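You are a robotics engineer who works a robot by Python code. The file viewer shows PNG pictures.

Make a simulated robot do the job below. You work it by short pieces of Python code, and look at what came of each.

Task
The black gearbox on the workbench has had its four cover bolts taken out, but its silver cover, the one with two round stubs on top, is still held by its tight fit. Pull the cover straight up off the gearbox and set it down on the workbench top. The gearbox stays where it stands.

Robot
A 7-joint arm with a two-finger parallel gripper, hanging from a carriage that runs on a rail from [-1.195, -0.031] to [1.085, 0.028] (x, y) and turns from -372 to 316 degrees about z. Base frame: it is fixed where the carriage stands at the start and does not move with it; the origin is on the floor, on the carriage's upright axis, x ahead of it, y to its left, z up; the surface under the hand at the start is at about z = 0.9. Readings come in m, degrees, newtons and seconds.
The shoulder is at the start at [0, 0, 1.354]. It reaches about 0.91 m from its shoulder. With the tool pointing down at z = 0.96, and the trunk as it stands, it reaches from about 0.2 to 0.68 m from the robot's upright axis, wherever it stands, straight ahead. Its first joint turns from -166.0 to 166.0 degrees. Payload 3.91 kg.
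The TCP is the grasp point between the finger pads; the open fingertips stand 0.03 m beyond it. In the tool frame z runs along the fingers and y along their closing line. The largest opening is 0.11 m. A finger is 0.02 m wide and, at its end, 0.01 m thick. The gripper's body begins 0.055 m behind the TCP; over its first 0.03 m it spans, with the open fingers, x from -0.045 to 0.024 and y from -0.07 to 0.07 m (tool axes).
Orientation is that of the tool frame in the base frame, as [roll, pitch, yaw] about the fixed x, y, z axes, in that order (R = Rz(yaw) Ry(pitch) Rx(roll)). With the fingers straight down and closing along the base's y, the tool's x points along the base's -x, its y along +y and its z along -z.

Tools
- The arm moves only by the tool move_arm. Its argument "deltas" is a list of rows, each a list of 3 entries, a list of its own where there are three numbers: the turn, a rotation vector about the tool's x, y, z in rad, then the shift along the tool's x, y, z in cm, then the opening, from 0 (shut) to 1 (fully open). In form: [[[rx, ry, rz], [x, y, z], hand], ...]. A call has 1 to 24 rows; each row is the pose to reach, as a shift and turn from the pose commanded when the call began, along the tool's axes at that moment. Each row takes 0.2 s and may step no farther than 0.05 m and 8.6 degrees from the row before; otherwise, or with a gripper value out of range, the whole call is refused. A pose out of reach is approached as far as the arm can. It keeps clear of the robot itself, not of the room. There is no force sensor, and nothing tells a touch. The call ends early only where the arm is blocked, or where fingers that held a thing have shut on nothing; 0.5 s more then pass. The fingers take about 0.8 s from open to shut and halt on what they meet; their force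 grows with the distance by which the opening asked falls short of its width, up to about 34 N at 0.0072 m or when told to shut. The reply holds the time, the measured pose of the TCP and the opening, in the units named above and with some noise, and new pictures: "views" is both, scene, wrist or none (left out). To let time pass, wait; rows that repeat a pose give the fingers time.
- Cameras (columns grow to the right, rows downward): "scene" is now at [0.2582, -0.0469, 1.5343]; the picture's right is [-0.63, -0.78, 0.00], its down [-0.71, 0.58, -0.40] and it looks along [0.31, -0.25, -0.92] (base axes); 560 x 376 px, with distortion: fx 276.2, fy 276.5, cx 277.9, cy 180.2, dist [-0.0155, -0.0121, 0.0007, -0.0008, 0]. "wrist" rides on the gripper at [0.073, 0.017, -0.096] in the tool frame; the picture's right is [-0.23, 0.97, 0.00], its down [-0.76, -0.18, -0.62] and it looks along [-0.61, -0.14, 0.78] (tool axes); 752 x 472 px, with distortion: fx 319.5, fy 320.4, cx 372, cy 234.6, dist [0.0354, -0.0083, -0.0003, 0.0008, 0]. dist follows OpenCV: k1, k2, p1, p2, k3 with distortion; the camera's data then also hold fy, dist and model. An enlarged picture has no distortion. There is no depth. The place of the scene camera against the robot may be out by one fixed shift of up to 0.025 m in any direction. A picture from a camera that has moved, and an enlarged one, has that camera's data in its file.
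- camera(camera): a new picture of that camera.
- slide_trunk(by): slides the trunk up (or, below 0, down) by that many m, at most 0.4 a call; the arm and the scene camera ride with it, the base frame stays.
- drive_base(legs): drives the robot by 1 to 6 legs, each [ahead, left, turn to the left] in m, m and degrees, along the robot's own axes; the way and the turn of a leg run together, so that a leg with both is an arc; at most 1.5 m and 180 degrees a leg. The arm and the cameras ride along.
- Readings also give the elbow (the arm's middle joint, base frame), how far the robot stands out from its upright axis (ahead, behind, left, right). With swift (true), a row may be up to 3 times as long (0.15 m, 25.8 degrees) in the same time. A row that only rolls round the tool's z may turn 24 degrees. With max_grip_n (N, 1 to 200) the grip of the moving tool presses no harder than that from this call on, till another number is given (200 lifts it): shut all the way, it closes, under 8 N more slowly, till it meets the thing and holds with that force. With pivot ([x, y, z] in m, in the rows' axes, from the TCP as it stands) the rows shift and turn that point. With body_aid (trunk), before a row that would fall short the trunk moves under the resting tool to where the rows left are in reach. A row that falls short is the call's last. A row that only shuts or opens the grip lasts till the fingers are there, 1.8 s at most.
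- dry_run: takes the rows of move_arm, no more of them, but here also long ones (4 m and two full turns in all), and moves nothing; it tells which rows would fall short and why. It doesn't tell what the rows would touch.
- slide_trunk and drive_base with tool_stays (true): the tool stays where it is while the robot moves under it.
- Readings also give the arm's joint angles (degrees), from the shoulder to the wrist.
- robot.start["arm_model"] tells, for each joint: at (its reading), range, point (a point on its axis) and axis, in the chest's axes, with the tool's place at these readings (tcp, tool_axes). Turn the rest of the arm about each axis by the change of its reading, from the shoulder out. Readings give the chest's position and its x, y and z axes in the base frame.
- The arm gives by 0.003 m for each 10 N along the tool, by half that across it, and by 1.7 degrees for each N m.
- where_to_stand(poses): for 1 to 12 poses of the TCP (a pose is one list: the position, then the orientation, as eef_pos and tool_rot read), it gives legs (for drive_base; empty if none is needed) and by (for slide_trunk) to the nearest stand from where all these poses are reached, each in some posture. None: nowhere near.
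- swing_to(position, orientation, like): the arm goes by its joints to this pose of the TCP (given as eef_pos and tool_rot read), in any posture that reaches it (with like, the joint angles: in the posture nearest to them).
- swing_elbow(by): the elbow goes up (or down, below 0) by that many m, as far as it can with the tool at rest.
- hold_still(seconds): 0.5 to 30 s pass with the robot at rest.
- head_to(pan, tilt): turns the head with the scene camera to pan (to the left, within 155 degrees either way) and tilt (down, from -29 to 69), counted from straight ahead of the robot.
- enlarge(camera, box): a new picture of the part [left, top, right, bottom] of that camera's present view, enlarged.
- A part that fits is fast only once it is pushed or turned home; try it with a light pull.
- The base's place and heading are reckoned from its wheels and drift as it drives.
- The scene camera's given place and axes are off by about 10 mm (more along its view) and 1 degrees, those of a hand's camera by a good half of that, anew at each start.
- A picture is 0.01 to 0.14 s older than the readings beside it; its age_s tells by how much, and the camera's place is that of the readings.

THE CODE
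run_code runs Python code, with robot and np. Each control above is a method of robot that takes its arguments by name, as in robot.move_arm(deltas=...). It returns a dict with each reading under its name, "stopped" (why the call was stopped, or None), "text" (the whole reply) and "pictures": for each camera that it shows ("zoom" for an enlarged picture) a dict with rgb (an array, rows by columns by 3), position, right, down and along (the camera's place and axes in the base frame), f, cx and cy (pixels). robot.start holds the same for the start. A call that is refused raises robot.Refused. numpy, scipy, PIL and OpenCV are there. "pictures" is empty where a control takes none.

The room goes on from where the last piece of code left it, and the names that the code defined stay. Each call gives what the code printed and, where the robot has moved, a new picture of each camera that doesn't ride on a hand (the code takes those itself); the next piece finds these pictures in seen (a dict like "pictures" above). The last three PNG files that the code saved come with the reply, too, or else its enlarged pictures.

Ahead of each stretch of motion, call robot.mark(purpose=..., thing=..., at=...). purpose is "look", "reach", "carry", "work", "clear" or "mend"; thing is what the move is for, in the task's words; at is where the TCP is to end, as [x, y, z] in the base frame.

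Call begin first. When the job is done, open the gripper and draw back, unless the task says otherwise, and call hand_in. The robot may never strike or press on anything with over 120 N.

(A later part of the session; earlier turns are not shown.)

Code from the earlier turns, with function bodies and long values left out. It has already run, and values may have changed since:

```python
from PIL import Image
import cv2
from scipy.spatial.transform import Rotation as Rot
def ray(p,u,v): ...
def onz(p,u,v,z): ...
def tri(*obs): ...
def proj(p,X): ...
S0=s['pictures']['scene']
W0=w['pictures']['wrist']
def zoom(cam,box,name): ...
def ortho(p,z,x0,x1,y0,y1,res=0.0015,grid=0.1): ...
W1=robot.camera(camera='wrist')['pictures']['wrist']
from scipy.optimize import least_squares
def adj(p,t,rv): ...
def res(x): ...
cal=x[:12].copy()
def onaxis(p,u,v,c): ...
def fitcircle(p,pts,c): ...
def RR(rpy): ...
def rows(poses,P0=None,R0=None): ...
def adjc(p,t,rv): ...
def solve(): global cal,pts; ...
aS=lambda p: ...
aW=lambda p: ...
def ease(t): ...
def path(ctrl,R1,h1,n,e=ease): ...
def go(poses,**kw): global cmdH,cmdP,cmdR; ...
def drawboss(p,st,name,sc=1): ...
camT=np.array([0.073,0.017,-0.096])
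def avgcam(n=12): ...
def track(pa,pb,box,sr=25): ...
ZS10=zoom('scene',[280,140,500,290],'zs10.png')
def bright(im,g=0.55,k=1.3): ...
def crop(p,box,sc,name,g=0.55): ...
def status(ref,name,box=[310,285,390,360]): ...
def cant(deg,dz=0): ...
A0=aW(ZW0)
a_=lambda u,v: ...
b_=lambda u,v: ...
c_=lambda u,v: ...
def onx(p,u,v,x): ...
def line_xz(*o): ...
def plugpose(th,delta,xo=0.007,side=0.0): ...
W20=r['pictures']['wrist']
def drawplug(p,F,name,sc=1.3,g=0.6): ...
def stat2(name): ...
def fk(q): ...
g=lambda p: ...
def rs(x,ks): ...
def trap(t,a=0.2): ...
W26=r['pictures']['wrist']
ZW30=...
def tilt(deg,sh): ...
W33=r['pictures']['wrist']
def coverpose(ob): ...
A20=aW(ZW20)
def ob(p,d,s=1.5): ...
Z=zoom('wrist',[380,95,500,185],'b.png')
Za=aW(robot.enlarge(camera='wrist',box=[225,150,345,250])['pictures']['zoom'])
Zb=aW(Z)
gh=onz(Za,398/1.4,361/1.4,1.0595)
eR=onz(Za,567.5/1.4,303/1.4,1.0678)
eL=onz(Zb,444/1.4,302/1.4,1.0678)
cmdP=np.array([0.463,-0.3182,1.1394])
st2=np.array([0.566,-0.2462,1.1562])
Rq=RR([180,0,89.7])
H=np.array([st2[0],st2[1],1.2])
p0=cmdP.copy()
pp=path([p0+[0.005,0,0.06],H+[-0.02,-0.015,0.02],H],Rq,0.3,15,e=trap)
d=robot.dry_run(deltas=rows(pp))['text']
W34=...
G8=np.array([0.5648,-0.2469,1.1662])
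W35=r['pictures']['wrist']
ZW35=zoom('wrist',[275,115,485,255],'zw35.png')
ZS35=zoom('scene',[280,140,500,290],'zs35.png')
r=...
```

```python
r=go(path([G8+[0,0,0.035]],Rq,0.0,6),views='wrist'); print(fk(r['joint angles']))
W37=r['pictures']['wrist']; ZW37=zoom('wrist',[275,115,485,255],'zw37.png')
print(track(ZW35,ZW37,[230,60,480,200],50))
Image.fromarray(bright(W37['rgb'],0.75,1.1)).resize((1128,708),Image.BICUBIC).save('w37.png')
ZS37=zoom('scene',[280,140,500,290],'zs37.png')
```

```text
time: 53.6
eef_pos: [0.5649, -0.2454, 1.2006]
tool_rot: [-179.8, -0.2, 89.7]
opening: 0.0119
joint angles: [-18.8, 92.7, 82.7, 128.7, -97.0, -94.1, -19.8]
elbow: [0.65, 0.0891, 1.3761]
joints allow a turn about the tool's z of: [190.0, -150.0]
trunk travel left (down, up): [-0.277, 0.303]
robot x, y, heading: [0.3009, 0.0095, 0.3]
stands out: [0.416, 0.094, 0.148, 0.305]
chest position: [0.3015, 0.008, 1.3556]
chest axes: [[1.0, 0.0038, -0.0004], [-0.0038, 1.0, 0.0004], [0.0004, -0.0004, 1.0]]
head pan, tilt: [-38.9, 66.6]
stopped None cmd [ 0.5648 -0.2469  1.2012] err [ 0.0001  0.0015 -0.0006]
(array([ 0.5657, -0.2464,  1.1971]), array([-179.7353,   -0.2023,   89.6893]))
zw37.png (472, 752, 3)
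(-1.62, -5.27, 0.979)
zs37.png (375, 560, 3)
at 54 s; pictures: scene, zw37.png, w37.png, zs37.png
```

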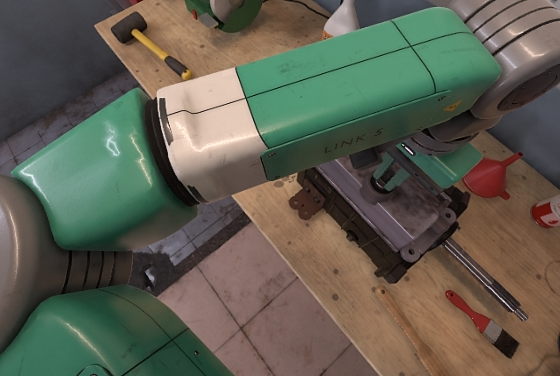

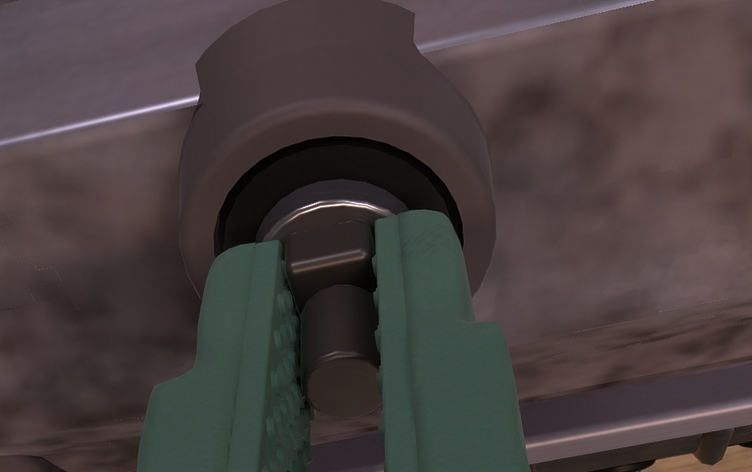

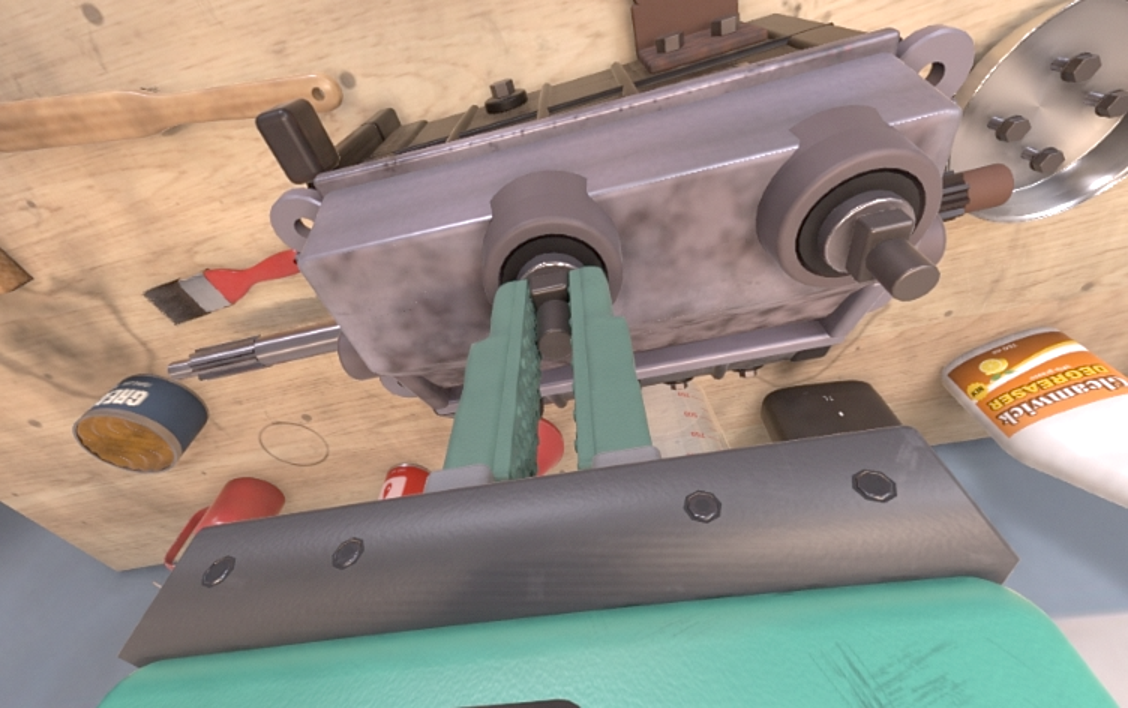

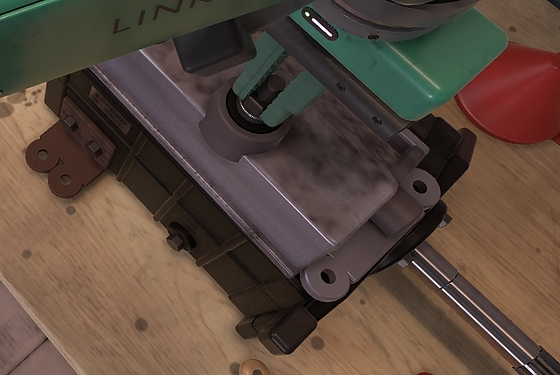

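```python
def outline(p,cx_,cy_,yaw,z=0.906):
    Q=Rot.from_euler('z',yaw,degrees=True)
    o=[(-0.136,0.05),(-0.125,0.062),(-0.108,0.068),(0.108,0.068),(0.125,0.062),(0.136,0.05),(0.136,-0.05),(0.125,-0.062),(0.108,-0.068),(-0.108,-0.068),(-0.125,-0.062),(-0.136,-0.05)]
    return np.array([proj(p,np.array([cx_,cy_,z])+Q.apply([a,b,0])) for a,b in o])
A35=aW(W35);A37=aW(W37)
X={'earL':onz(A35,212,157,1.0678),'farL':onz(A35,624,61,1.0678),'stub2':onz(A35,614,188,1.1575),'ribfar':onz(A35,573,242,1.087),'topL':onz(A35,213,168,1.1085),'topfarL':onz(A35,641,82,1.1085)}
for k,v in X.items(): print(k,v)
U={'earL':(306,228),'farL':(931,75),'stub2':(917,282),'ribfar':(836,342),'topL':(305,256),'topfarL':(957,108)}
S35=aS(ZS35);S37=aS(ZS37)
XS=[(onz(S35,309,279,1.0678),(328,276)),(onz(S35,401,192.5,1.0678),(419,187))]; print(XS)
piv0=np.array([0.5644,-0.2461,1.142])
def f(x):
    Q=Rot.from_rotvec(x[3:]); T=lambda Y:piv0+x[:3]+Q.apply(Y-piv0)
    return np.concatenate([proj(A37,T(X[k]))-np.array(U[k])/1.5 for k in X]+[(proj(S37,T(a))-b)/2 for a,b in XS])
so=least_squares(f,np.array([0,0,0.035,0,0,0.]),x_scale=1e-3); print(so.x[:3],np.degrees(so.x[3:]),so.fun.round(1))
ims=[]
A0w=aW(W0);A0w['position']=A0w['position']+cal[12:15]
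for p in (A0w,aW(W34)):
    im=p['rgb'].copy(); cv2.polylines(im,[outline(p,0.262,-0.468,0).round().astype('i4')],True,(0,255,0),1); ims.append(im)
Image.fromarray(np.vstack(ims)).save('a.png')
Zl=zoom('wrist',[20,200,330,390],'b.png'); im=Zl['rgb'].copy(); cv2.polylines(im,[outline(aW(Zl),0.262,-0.468,0).round().astype('i4')],True,(0,255,0),1); Image.fromarray(im).save('b.png')
print('plate -y corner',tri((A0,66,268),(aW(W1),214,47),(aW(W20),30,207)))
print('ring',tri((A0w,197,64),(aW(W34),196,296),(aW(W26),185,290)), 'knot',tri((A0w,433,182),(aW(W20),126,60)),'brush hole',tri((A0w,398,143),(aW(W34),198,174)))
print('grease',onz(aW(W34),138,272,0.905),onz(aS(S0),458,243,0.905))
```

```text
earL [ 0.4599 -0.2334  1.0678]
farL [ 0.7057 -0.2348  1.0678]
stub2 [ 0.6565 -0.2494  1.1575]
ribfar [ 0.6876 -0.3435  1.087 ]
topL [ 0.4827 -0.2257  1.1085]
topfarL [ 0.6894 -0.2318  1.1085]
[(array([ 0.461 , -0.2324,  1.0678]), (328, 276)), (array([ 0.4606, -0.3298,  1.0678]), (419, 187))]
[0.0007 0.0012 0.0356] [ 5.2344  2.1292 -0.103 ] [-3.4  0.4 -1.4 -1.5 -0.2 -0.1  5.5 -1.5  2.6 -2.  -0.5  3.5  0.8  1.6
  1.1  1.2]
b.png (472, 752, 3)
plate -y corner (array([ 0.4406, -0.4612,  0.9971]), [0.001, 0.0011, 0.0014])
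ring (array([ 0.1568, -0.5427,  0.8993]), [0.0013, 0.0021, 0.0026]) knot (array([ 0.3725, -0.3292,  0.9654]), [0.0578, 0.0578]) brush hole (array([ 0.309 , -0.3121,  0.9137]), [0.0004, 0.0004])
grease [ 0.0991 -0.4602  0.905 ] [ 0.0662 -0.4245  0.905 ]
at 54 s; pictures: a.png, b.png
```

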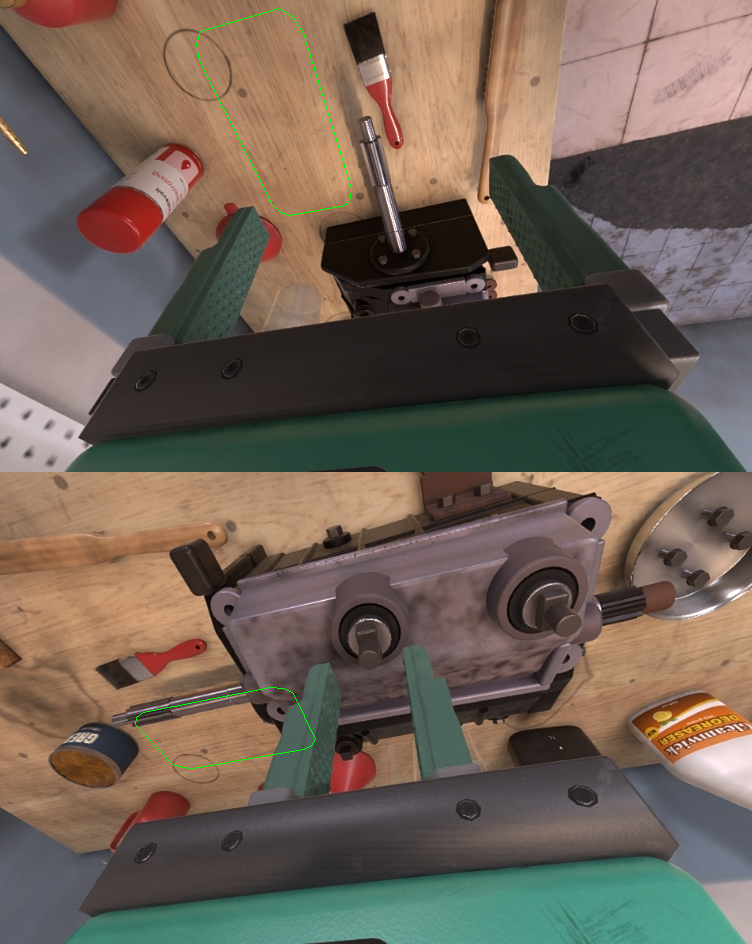

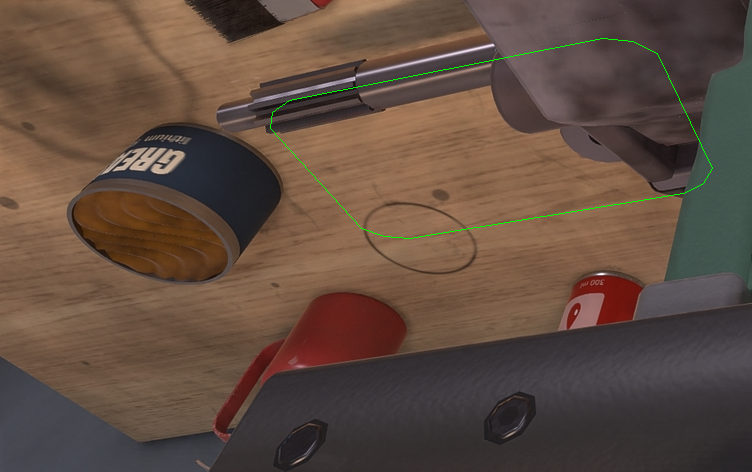

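```python
Lxy=np.array([0.251,-0.440]); p0=cmdP.copy()
ctrl=[p0+[0,0,0.07],p0+[0,0,0.09],p0+[0,0,0.085],[*Lxy,1.28],[*Lxy,1.28],[*Lxy,1.25],[*Lxy,1.10]]
pp=path(ctrl,Rq,0.0,23,e=lambda t:trap(t,0.25))
for P,_,_ in pp: print(P)
d=robot.dry_run(deltas=rows(pp+[([*Lxy,1.0],Rq,0)]))['text']; print(d)
if d.startswith('every'):
    robot.mark(purpose='carry',thing='silver cover',at=[0.248,-0.433,1.01])
    r=go(pp,views='wrist')
    W38=r['pictures']['wrist']; ZW38=zoom('wrist',[275,115,485,255],'zw38.png')
    print(track(ZW37,ZW38,[230,60,480,200],50))
    Image.fromarray(bright(W38['rgb'],0.85,1.05)).resize((1128,708),Image.BICUBIC).save('w38.png')
```

```text
[ 0.5648 -0.2469  1.204 ]
[ 0.5648 -0.2469  1.2125]
[ 0.5647 -0.247   1.2265]
[ 0.5632 -0.2479  1.2461]
[ 0.5514 -0.2551  1.2665]
[ 0.5266 -0.2704  1.2759]
[ 0.4992 -0.2873  1.2794]
[ 0.4717 -0.3042  1.2806]
[ 0.4441 -0.3212  1.2806]
[ 0.4165 -0.3381  1.2798]
[ 0.389  -0.3551  1.2782]
[ 0.3615 -0.372   1.2755]
[ 0.3342 -0.3888  1.2715]
[ 0.3072 -0.4054  1.265 ]
[ 0.2815 -0.4212  1.2535]
[ 0.2616 -0.4335  1.2317]
[ 0.2534 -0.4386  1.201 ]
[ 0.2514 -0.4398  1.1704]
[ 0.2511 -0.44    1.145 ]
[ 0.251  -0.44    1.1253]
[ 0.251  -0.44    1.1113]
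[ 0.251  -0.44    1.1028]
[ 0.251 -0.44   1.1  ]
every row is in reach
time: 59.4
eef_pos: [0.2514, -0.4388, 1.1014]
tool_rot: [-179.8, -0.2, 89.7]
opening: 0.0119
joint angles: [42.9, 96.0, 101.8, 112.2, -91.4, -76.7, -63.8]
elbow: [0.5367, -0.2595, 1.3839]
joints allow a turn about the tool's z of: [230.0, -110.0]
trunk travel left (down, up): [-0.277, 0.303]
robot x, y, heading: [0.3009, 0.0095, 0.3]
stands out: [0.322, 0.109, 0.101, 0.498]
chest position: [0.3012, 0.0091, 1.3531]
chest axes: [[1.0, 0.0038, 0.0], [-0.0038, 1.0, 0.0007], [0.0, -0.0007, 1.0]]
head pan, tilt: [-38.9, 66.6]
stopped None cmd [ 0.251 -0.44   1.1  ] err [0.0004 0.0012 0.0014]
zw38.png (472, 752, 3)
(0.35, -2.85, 0.98)
at 59 s; pictures: scene, zw38.png, w38.png
```

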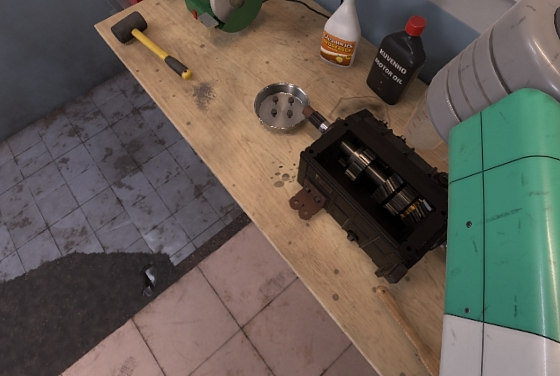

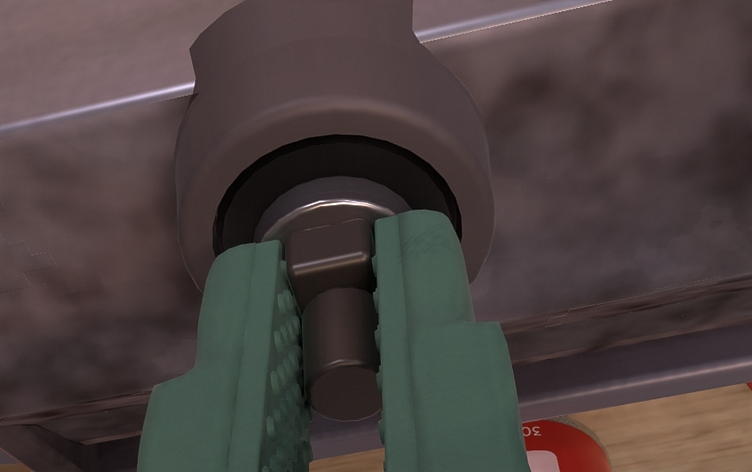

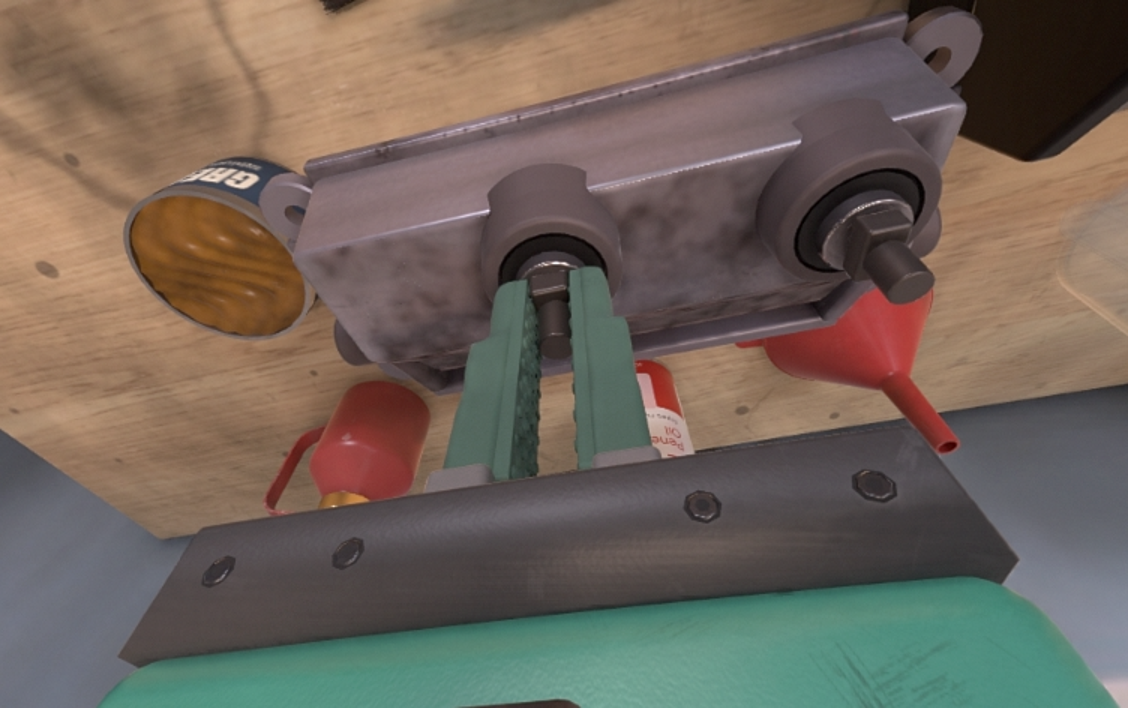

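```python
A38=aW(W38)
print('knot1',tri((A38,71/1.5,160/1.5),(aW(Zl),28,127)),'knot2',tri((A38,46/1.5,269/1.5),(aW(Zl),8,203)))
print('knot3',onz(A38,741/1.5,410/1.5,0.905),proj(A0w,onz(A38,741/1.5,410/1.5,0.905)))
print('knot4',tri((aW(W20),126,60),(A0w,360,197),(aW(W33),197/1.5,134/1.5)),'knot5',tri((A37,347/1.5,81/1.5),(aW(W20),419,50),(aW(W33),531/1.5,93/1.5)),'knot6',tri((A37,93/1.5,15/1.5),(A0w,535,81)))
U={'earL':(296,215),'farL':(938,58),'stub2':(911,288),'ribfar':(830,322),'topL':(301,248),'topfarL':(959,101)}
def f(x):
    Q=Rot.from_rotvec(x[3:]); T=lambda Y:piv0+x[:3]+Q.apply(Y-piv0)
    return np.concatenate([proj(A38,T(X[k]))-np.array(U[k])/1.5 for k in X])
so=least_squares(f,np.array([-0.31,-0.19,-0.06,0,0,0.]),x_scale=1e-3); print(piv0+so.x[:3],np.degrees(so.x[3:]),so.fun.round(1))
Q=Rot.from_rotvec(so.x[3:])
for c in ([0.449,-0.233],[0.449,-0.331],[0.476,-0.35],[0.69,-0.351],[0.72,-0.333],[0.72,-0.235],[0.476,-0.215]): print(piv0+so.x[:3]+Q.apply(np.array([*c,1.0598])-piv0))
for zz in (0.96,0.97,0.98): print('tin rim',zz,onz(A38,316/1.5,290/1.5,zz),onz(A38,124/1.5,230/1.5,zz),onz(aW(Zl),238,255,zz),onz(aW(Zl),68,208,zz))
```

```text
knot1 (array([-0.0313, -0.3835,  0.9034]), [0.0015, 0.0015]) knot2 (array([-0.1049, -0.4392,  0.9053]), [0.0013, 0.0013])
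knot3 [ 0.3548 -0.6846  0.905 ] [186.2178 212.5262]
knot4 (array([ 0.3913, -0.39  ,  0.9027]), [0.0006, 0.0001, 0.0006]) knot5 (array([ 0.4297, -0.1948,  0.9509]), [0.0079, 0.0219, 0.0246]) knot6 (array([ 0.2723, -0.125 ,  0.9027]), [0.0003, 0.0003])
[ 0.2514 -0.4387  1.0761] [10.2433  1.677  -0.3726] [-2.9 -0.3 -1.8 -1.8 -0.6 -1.2  4.1 -0.4  1.5 -0.6  0.6  3.9]
[ 0.1339 -0.4107  1.001 ]
[ 0.133  -0.5072  0.9836]
[ 0.1598 -0.526   0.9794]
[ 0.3737 -0.5278  0.9729]
[ 0.4038 -0.5102  0.9752]
[ 0.4047 -0.4137  0.9926]
[ 0.161  -0.3931  1.0034]
tin rim 0.96 [ 0.1013 -0.4691  0.96  ] [ 0.0245 -0.4148  0.96  ] [ 0.0939 -0.4754  0.96  ] [ 0.0217 -0.413   0.96  ]
tin rim 0.97 [ 0.1083 -0.4646  0.97  ] [ 0.0348 -0.4125  0.97  ] [ 0.1083 -0.4662  0.97  ] [ 0.0383 -0.4057  0.97  ]
tin rim 0.98 [ 0.1154 -0.46    0.98  ] [ 0.045  -0.4102  0.98  ] [ 0.1228 -0.4571  0.98  ] [ 0.0549 -0.3985  0.98  ]
at 59 s; pictures: none, as the robot has not moved
```

```python
T1=np.array([0.254,-0.444,1.031]); T2=np.array([0.252,-0.429,1.009]); p0=cmdP.copy()
ss=[0.05,0.19,0.39,0.59,0.76,0.9,1.0]
pp=[(p0+(T1-p0)*s_,Rq,0.0) for s_ in ss]+[(T1+(T2-T1)*s_,Rq,0.0) for s_ in (0.22,0.42,0.6,0.77,0.91,1.0)]
r=go(pp,views='wrist'); print(fk(r['joint angles']))
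W39=r['pictures']['wrist']; ZW39=zoom('wrist',[275,115,485,255],'zw39.png')
print(track(ZW35,ZW39,[230,60,480,200],50))
Image.fromarray(bright(W39['rgb'],0.85,1.05)).resize((1128,708),Image.BICUBIC).save('w39.png')
```

```text
time: 61.3
eef_pos: [0.2504, -0.4433, 1.064]
tool_rot: [179.4, -0.3, 89.7]
opening: 0.0119
joint angles: [44.5, 92.3, 105.2, 109.8, -86.9, -75.6, -63.8]
elbow: [0.5286, -0.2688, 1.3596]
joints allow a turn about the tool's z of: [230.0, -110.0]
trunk travel left (down, up): [-0.276, 0.304]
robot x, y, heading: [0.3009, 0.0095, 0.3]
stands out: [0.321, 0.11, 0.1, 0.504]
chest position: [0.3004, 0.0077, 1.3559]
chest axes: [[1.0, 0.0037, -0.0007], [-0.0037, 1.0, 0.0], [0.0007, 0.0, 1.0]]
head pan, tilt: [-38.9, 66.6]
stopped in row 8: the arm was blocked; the commanded pose is now the measured one
stopped stopped in row 8: the arm was blocked; the commanded pose is now the measured one cmd [ 0.252 -0.429  1.009] err [-0.0016 -0.0143  0.055 ]
(array([ 0.2509, -0.4442,  1.0602]), array([179.3722,  -0.2367,  89.6064]))
zw39.png (472, 752, 3)
(0.02, -8.16, 0.928)
at 61 s; pictures: scene, zw39.png, w39.png
```

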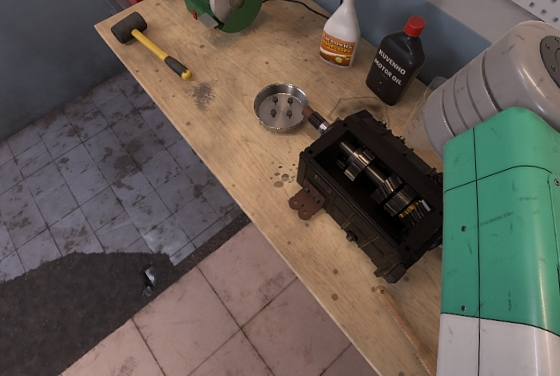

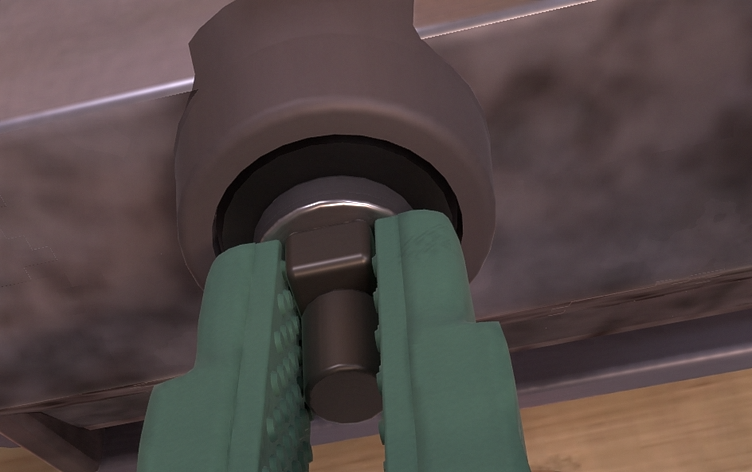

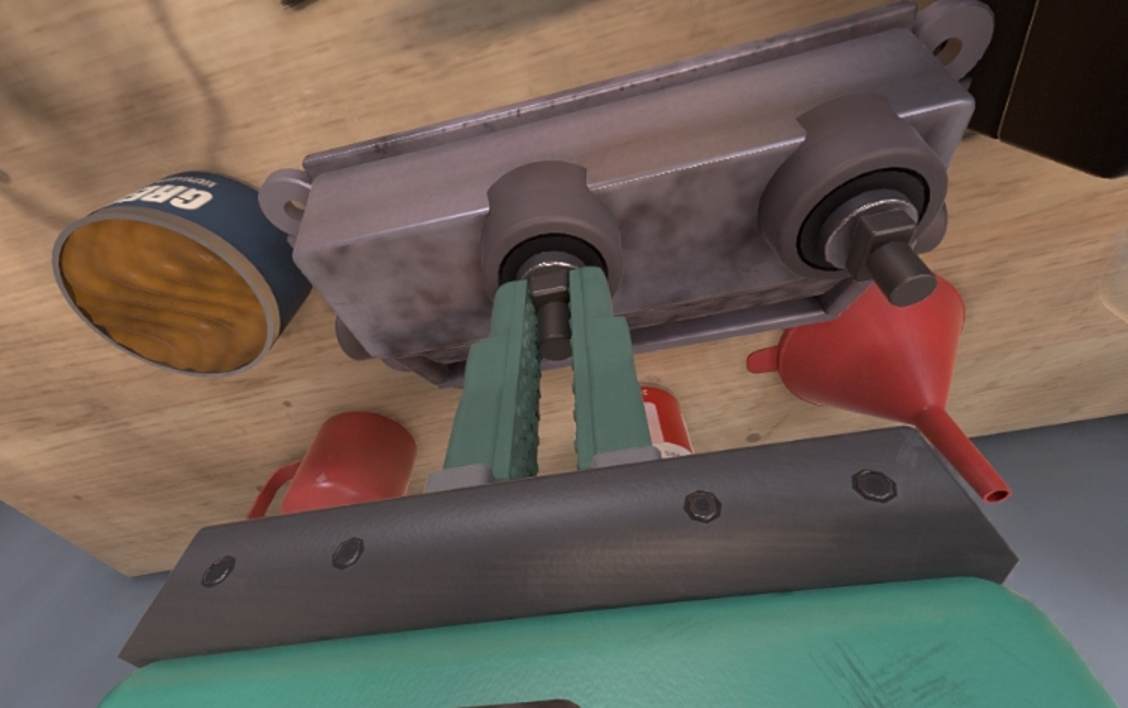

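```python
ZG=zoom('scene',[305,115,460,255],'a.png'); crop(ZG,[60,0,520,375],2.4,'a.png',0.5)
o1=ortho(aS(ZG),1.06,0.42,0.76,-0.42,-0.2,0.0005,0.02); o2=ortho(aS(ZG),1.008,0.42,0.76,-0.42,-0.2,0.0005,0.02)
Image.fromarray(bright(np.vstack([o1,o2]),0.5)).save('b.png')
Z=zoom('wrist',[170,0,690,130],'c.png'); crop(Z,[0,0,752,472],1.4,'c.png',0.9)
```

```text
a.png (375, 560, 3)
c.png (472, 752, 3)
at 61 s; pictures: a.png, b.png, c.png
```

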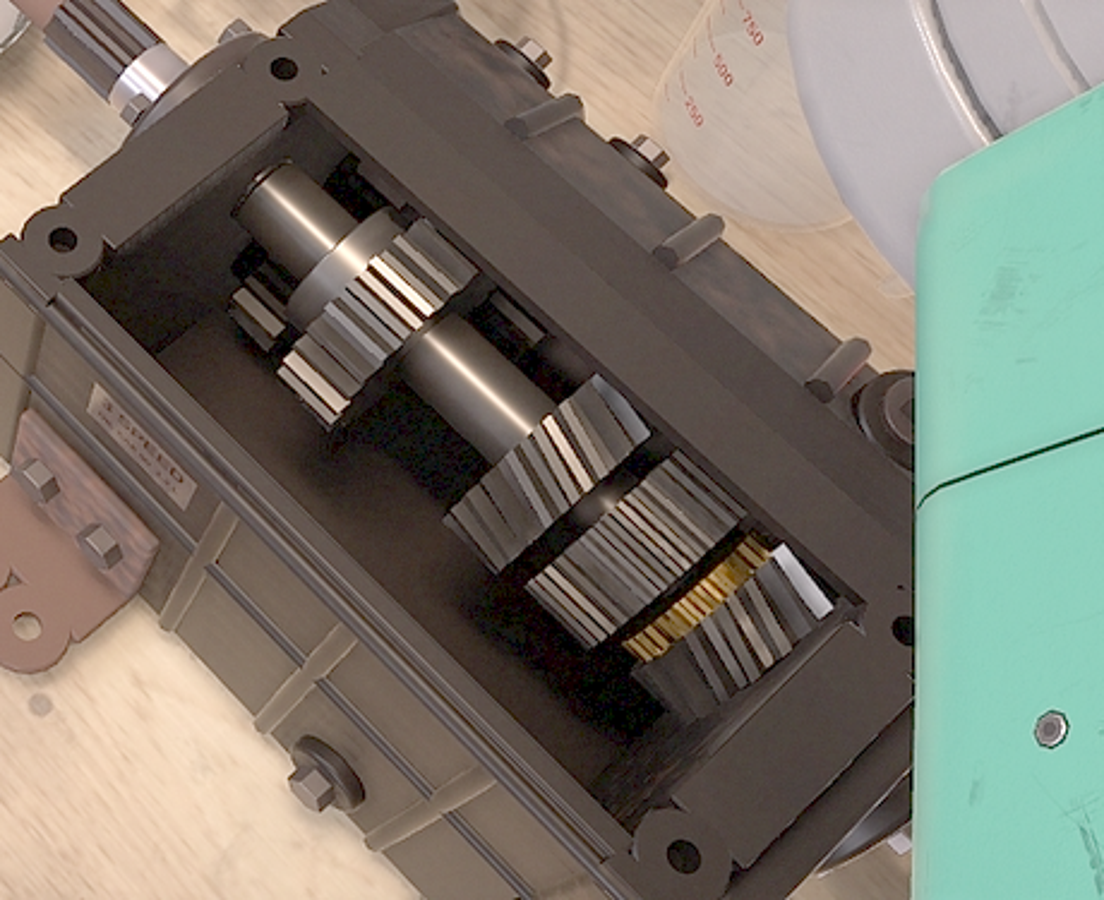

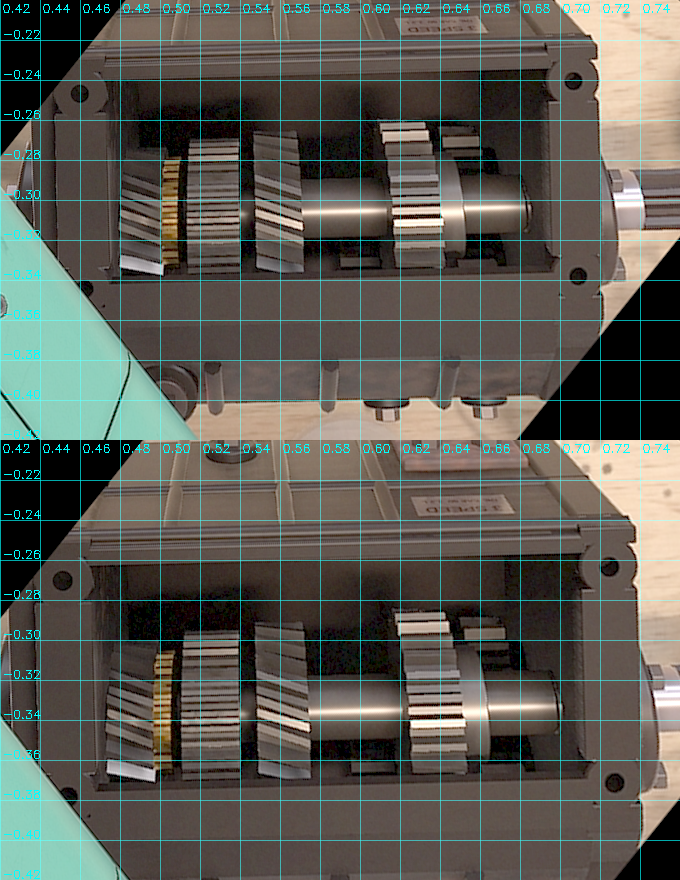

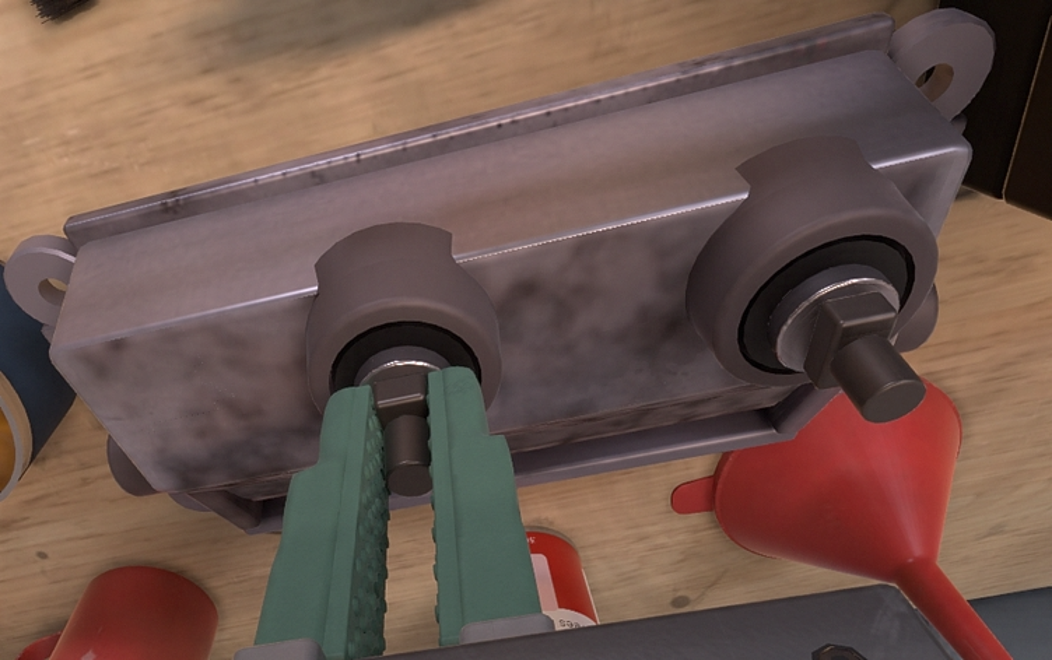

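```python
P39=np.array(r['eef_pos']); R39=RR(r['tool_rot']); F39=fk(r['joint angles'])[0]+np.array(r['chest position'])
print(W39['position']-R39.apply(camT))
cmdP=np.array([0.2505,-0.4436,1.0638]); cmdR=RR([179.4,-0.27,89.65]); cmdH=0.0
Pc0,Rc0=cmdP.copy(),cmdR
Pt=Pc0+[0,0.026,-0.160]
def lean(deg,dz):
    Q=Rot.from_rotvec([np.radians(deg),0,0]); return (Pt+Q.apply(Pc0-Pt)+[0,0,dz],Q*Rc0,0.0)
robot.mark(purpose='carry',thing='silver cover',at=lean(16,0)[0].tolist())
r=go([lean(8*ease(k/5),-0.002*min(1,k/2)) for k in range(1,6)],views='wrist')
print('dTCP',np.array(r['eef_pos'])-P39,'dFK',fk(r['joint angles'])[0]+np.array(r['chest position'])-F39)
W40=r['pictures']['wrist']; print(W40['position']-RR(r['tool_rot']).apply(camT))
ZW40=zoom('wrist',[275,115,485,255],'zw40.png'); print(track(ZW39,ZW40,[230,60,480,200],50),track(W39,W40,[440,25,560,75],20))
Image.fromarray(bright(W40['rgb'],0.85,1.05)).resize((1128,708),Image.BICUBIC).save('w40.png')
```

```text
[ 0.249  -0.4444  1.0631]
time: 62.8
eef_pos: [0.248, -0.4669, 1.0627]
tool_rot: [179.1, -8.2, 89.8]
opening: 0.0119
joint angles: [49.4, 91.3, 104.3, 98.3, -95.8, -80.9, -55.8]
elbow: [0.5059, -0.2848, 1.3532]
joints allow a turn about the tool's z of: [220.0, -120.0]
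trunk travel left (down, up): [-0.276, 0.304]
robot x, y, heading: [0.3009, 0.0095, 0.3]
stands out: [0.321, 0.114, 0.1, 0.563]
chest position: [0.3009, 0.0071, 1.3533]
chest axes: [[1.0, 0.0037, -0.0012], [-0.0037, 1.0, -0.0005], [0.0012, 0.0005, 1.0]]
head pan, tilt: [-38.9, 66.5]
stopped None cmd [ 0.2505 -0.4656  1.0566] err [-0.0025 -0.0013  0.0061]
dTCP [-0.0024 -0.0236 -0.0013] dFK [-0.0015 -0.0235 -0.0004]
[ 0.2476 -0.4677  1.0633]
zw40.png (472, 752, 3)
(0.46, 0.09, 0.99) (3.27, -1.85, 0.965)
at 63 s; pictures: scene, zw40.png, w40.png
```

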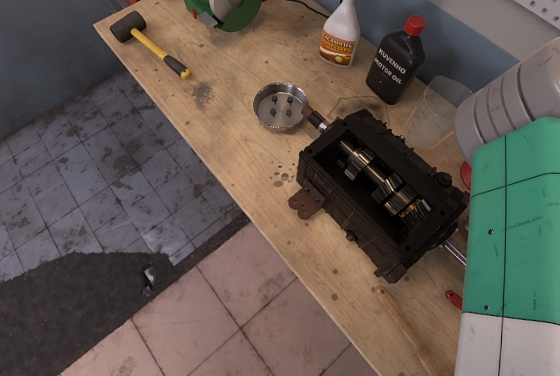

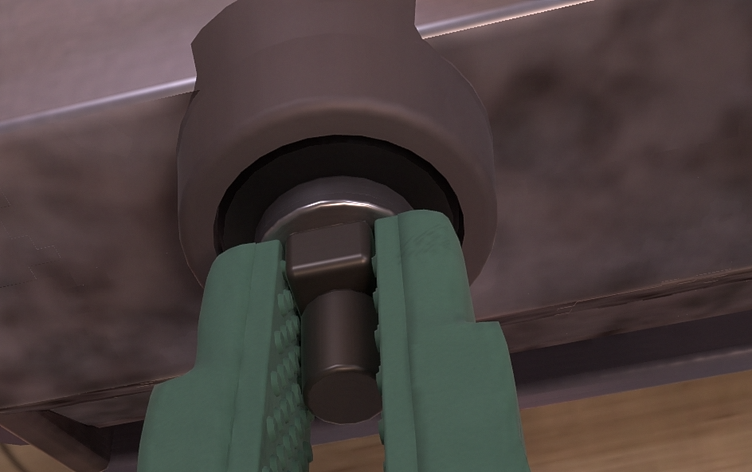

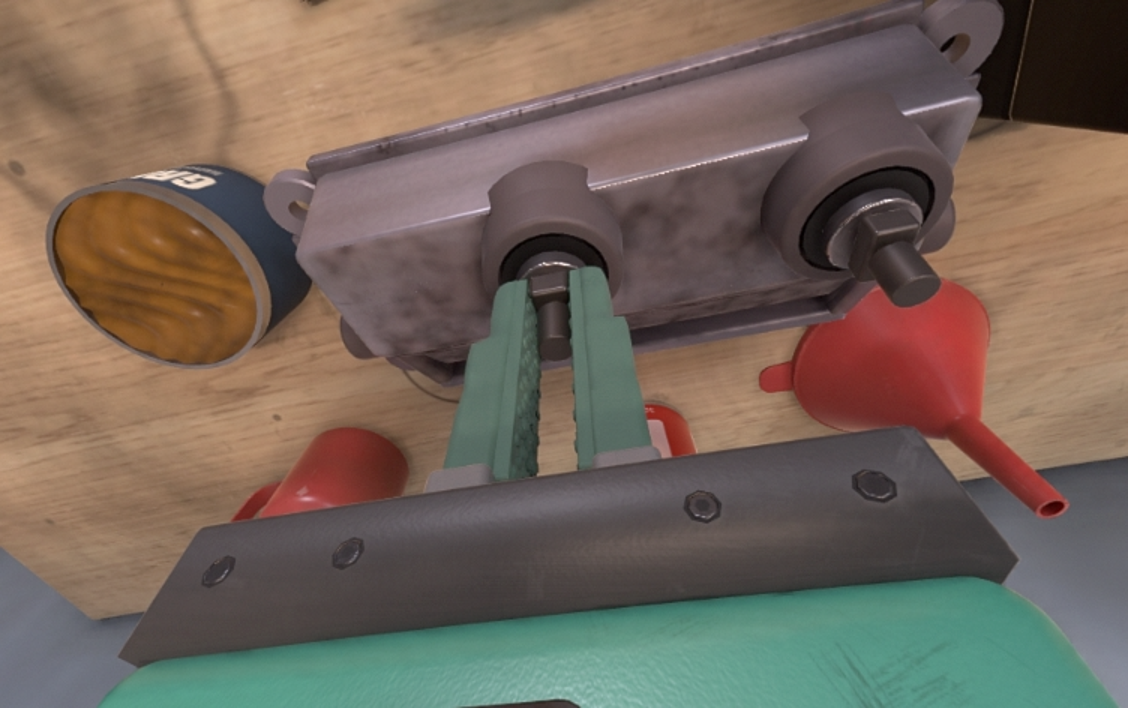

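```python
X={'earL':onz(A35,212,157,1.0665),'farL':onz(A35,624,61,1.0665),'stub2':onz(A35,614,188,1.155),'flN':onz(A35,218,126,1.063),'flF':onz(A35,598,35,1.063),'flat':onz(aW(ZW35),331,262,1.1425)}
def tiltfit(Wk,U,Zk,uf):
    Ak=aW(Wk)
    def f(x):
        Q=Rot.from_rotvec(x[3:]); T=lambda Y:piv0+x[:3]+Q.apply(Y-piv0)
        return np.concatenate([proj(Ak,T(X[k]))-np.array(U[k])/1.5 for k in U]+[(proj(aW(Zk),T(X['flat']))-uf)/3.5])
    so=least_squares(f,np.r_[Wk['position']-W35['position'],0,0,0],x_scale=1e-3); print(piv0+so.x[:3],np.degrees(so.x[3:]),so.fun.round(1)); return so.x
tiltfit(W38,{'earL':(296,215),'farL':(938,58),'stub2':(911,288),'flN':(307,163),'flF':(906,15)},ZW38,(331,263))
tiltfit(W39,{'earL':(293,211),'farL':(947,50),'stub2':(912,290),'flN':(305,160),'flF':(914,5)},ZW39,(332,263))
x40=tiltfit(W40,{'earL':(298,211),'farL':(956,47),'stub2':(917,290),'flN':(309,161),'flF':(921,2)},ZW40,(331,264))
```

```text
[ 0.251  -0.4384  1.0755] [ 9.1686  0.5733 -0.3036] [ 1.5 -1.3  1.6  0.3 -0.6 -1.6 -2.1  0.9 -0.6  0.7  0.4  1.1]
[ 0.2499 -0.4432  1.0401] [10.9258 -0.7128 -0.0019] [ 2.4 -1.3  1.  -0.  -0.  -1.7 -2.5  0.1 -0.6  1.  -0.2  1.9]
[ 0.2484 -0.4629  1.0412] [18.5408 -1.7638  0.59  ] [ 2.2 -0.9  0.7  0.  -0.  -1.4 -2.2 -0.  -0.4  0.8 -0.2  1.5]
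at 63 s; pictures: none, as the robot has not moved
```

```python
Pm=np.array([0.2495,-0.4665,1.0625]); Pt=np.array([0.25,-0.461,0.903]); Pk,Rk=cmdP.copy(),cmdR
def atang(th,dz=-0.0025):
    Q=Rot.from_rotvec([np.radians(th-18.5),0,0]); Ry=Rot.from_rotvec([0,np.radians(0.9*min(1,(18.5-th)/18.5)),0])
    return (Pt+(Ry*Q).apply(Pm-Pt)+[0,0,dz],Ry*Q*Rk,0.0)
robot.mark(purpose='carry',thing='silver cover',at=atang(0)[0].tolist())
n=8
r=go([atang(18.5*(1-ease(k/n))) for k in range(1,n+1)],views='wrist')
W41=r['pictures']['wrist']; ZW41=zoom('wrist',[275,115,485,255],'zw41.png')
Image.fromarray(bright(W41['rgb'],0.85,1.05)).resize((1128,708),Image.BICUBIC).save('w41.png')
print('dFK',fk(r['joint angles'])[0]+np.array(r['chest position'])-F39)
U40={'earL':(298,211),'farL':(956,47),'stub2':(917,290),'flN':(309,161)}
def follow(Wa,Wb,U):
    out={}
    for k,(u,v) in U.items():
        a,b=int(u/1.5),int(v/1.5); t=track(Wa,Wb,[a-12,max(b-12,0),a+12,b+12],20); out[k]=(u+1.5*t[0],v+1.5*t[1])
    print(out); return out
U41=follow(W40,W41,U40); x41=tiltfit(W41,U41,ZW41,(331,263))
```

```text
time: 64.9
eef_pos: [0.2507, -0.4144, 1.0571]
tool_rot: [179.9, 10.9, 89.8]
opening: 0.0119
joint angles: [39.6, 93.8, 108.2, 123.3, -71.9, -69.9, -76.5]
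elbow: [0.5543, -0.2454, 1.3679]
joints allow a turn about the tool's z of: [250.0, -120.0]
trunk travel left (down, up): [-0.276, 0.304]
robot x, y, heading: [0.3009, 0.0095, 0.3]
stands out: [0.327, 0.108, 0.1, 0.456]
chest position: [0.3011, 0.0075, 1.3543]
chest axes: [[1.0, 0.0037, -0.0005], [-0.0037, 1.0, -0.0001], [0.0005, 0.0001, 1.0]]
head pan, tilt: [-38.9, 66.6]
stopped None cmd [ 0.2519 -0.4156  1.0535] err [-0.0012  0.0012  0.0036]
zw41.png (472, 752, 3)
dFK [ 0.0013  0.0289 -0.0056]
{'earL': (295.045, 211.03), 'farL': (955.43, 47.795), 'stub2': (915.08, 288.23), 'flN': (304.44, 160.505)}
[ 0.2502 -0.4179  1.0358] [-0.8112 -0.4361  0.5163] [ 2.  -1.2 -0.8  0.1  0.8 -0.6 -1.3 -0.1 -0.8  1.5]
at 65 s; pictures: scene, zw41.png, w41.png
```

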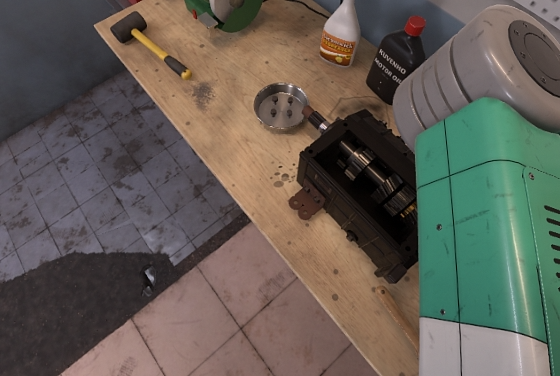

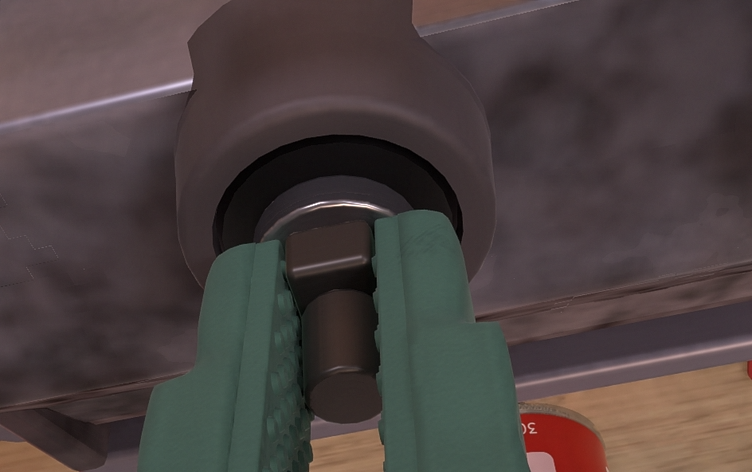

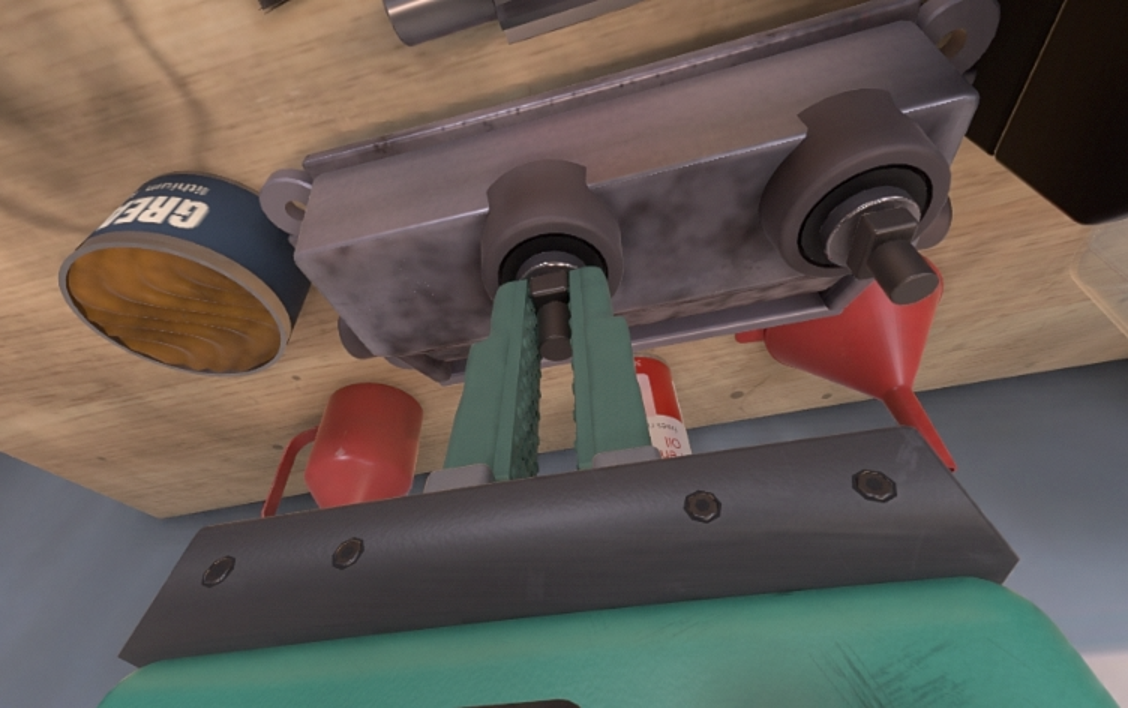

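```python
P41=np.array(r['eef_pos']); F41=fk(r['joint angles'])[0]+np.array(r['chest position'])
r=go([atang(-5.5*ease(k/4),-0.0018) for k in range(1,5)],views='wrist')
W42=r['pictures']['wrist']; ZW42=zoom('wrist',[275,115,485,255],'zw42.png')
Image.fromarray(bright(W42['rgb'],0.85,1.05)).resize((1128,708),Image.BICUBIC).save('w42.png')
print('dFK',fk(r['joint angles'])[0]+np.array(r['chest position'])-F41,'dTCP',np.array(r['eef_pos'])-P41)
U42=follow(W41,W42,U41); x42=tiltfit(W42,U42,ZW42,(331,263))
```

```text
time: 66.2
eef_pos: [0.2517, -0.4016, 1.0548]
tool_rot: [-179.9, 16.0, 90.1]
opening: 0.0119
joint angles: [37.8, 93.3, 110.2, 128.7, -63.0, -69.4, -82.9]
elbow: [0.561, -0.2363, 1.3625]
joints allow a turn about the tool's z of: [130.0, -130.0]
trunk travel left (down, up): [-0.276, 0.304]
robot x, y, heading: [0.301, 0.0095, 0.3]
stands out: [0.336, 0.107, 0.1, 0.436]
chest position: [0.3023, 0.0083, 1.355]
chest axes: [[1.0, 0.0038, 0.0], [-0.0038, 1.0, 0.0001], [0.0, -0.0001, 1.0]]
head pan, tilt: [-38.9, 66.6]
stopped None cmd [ 0.2518 -0.4012  1.0491] err [-0.0001 -0.0004  0.0057]
zw42.png (472, 752, 3)
dFK [ 0.0019  0.0145 -0.0043] dTCP [ 0.001   0.0128 -0.0023]
{'earL': (293.56, 210.55), 'farL': (953.9, 48.38), 'stub2': (914.6450000000001, 288.485), 'flN': (303.105, 160.025)}
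[ 0.2515 -0.4052  1.0311] [-5.8574 -0.1419  0.497 ] [ 2.  -1.1 -0.7  0.2  0.8 -0.7 -1.3 -0.2 -0.7  1.6]
at 66 s; pictures: scene, zw42.png, w42.png
```

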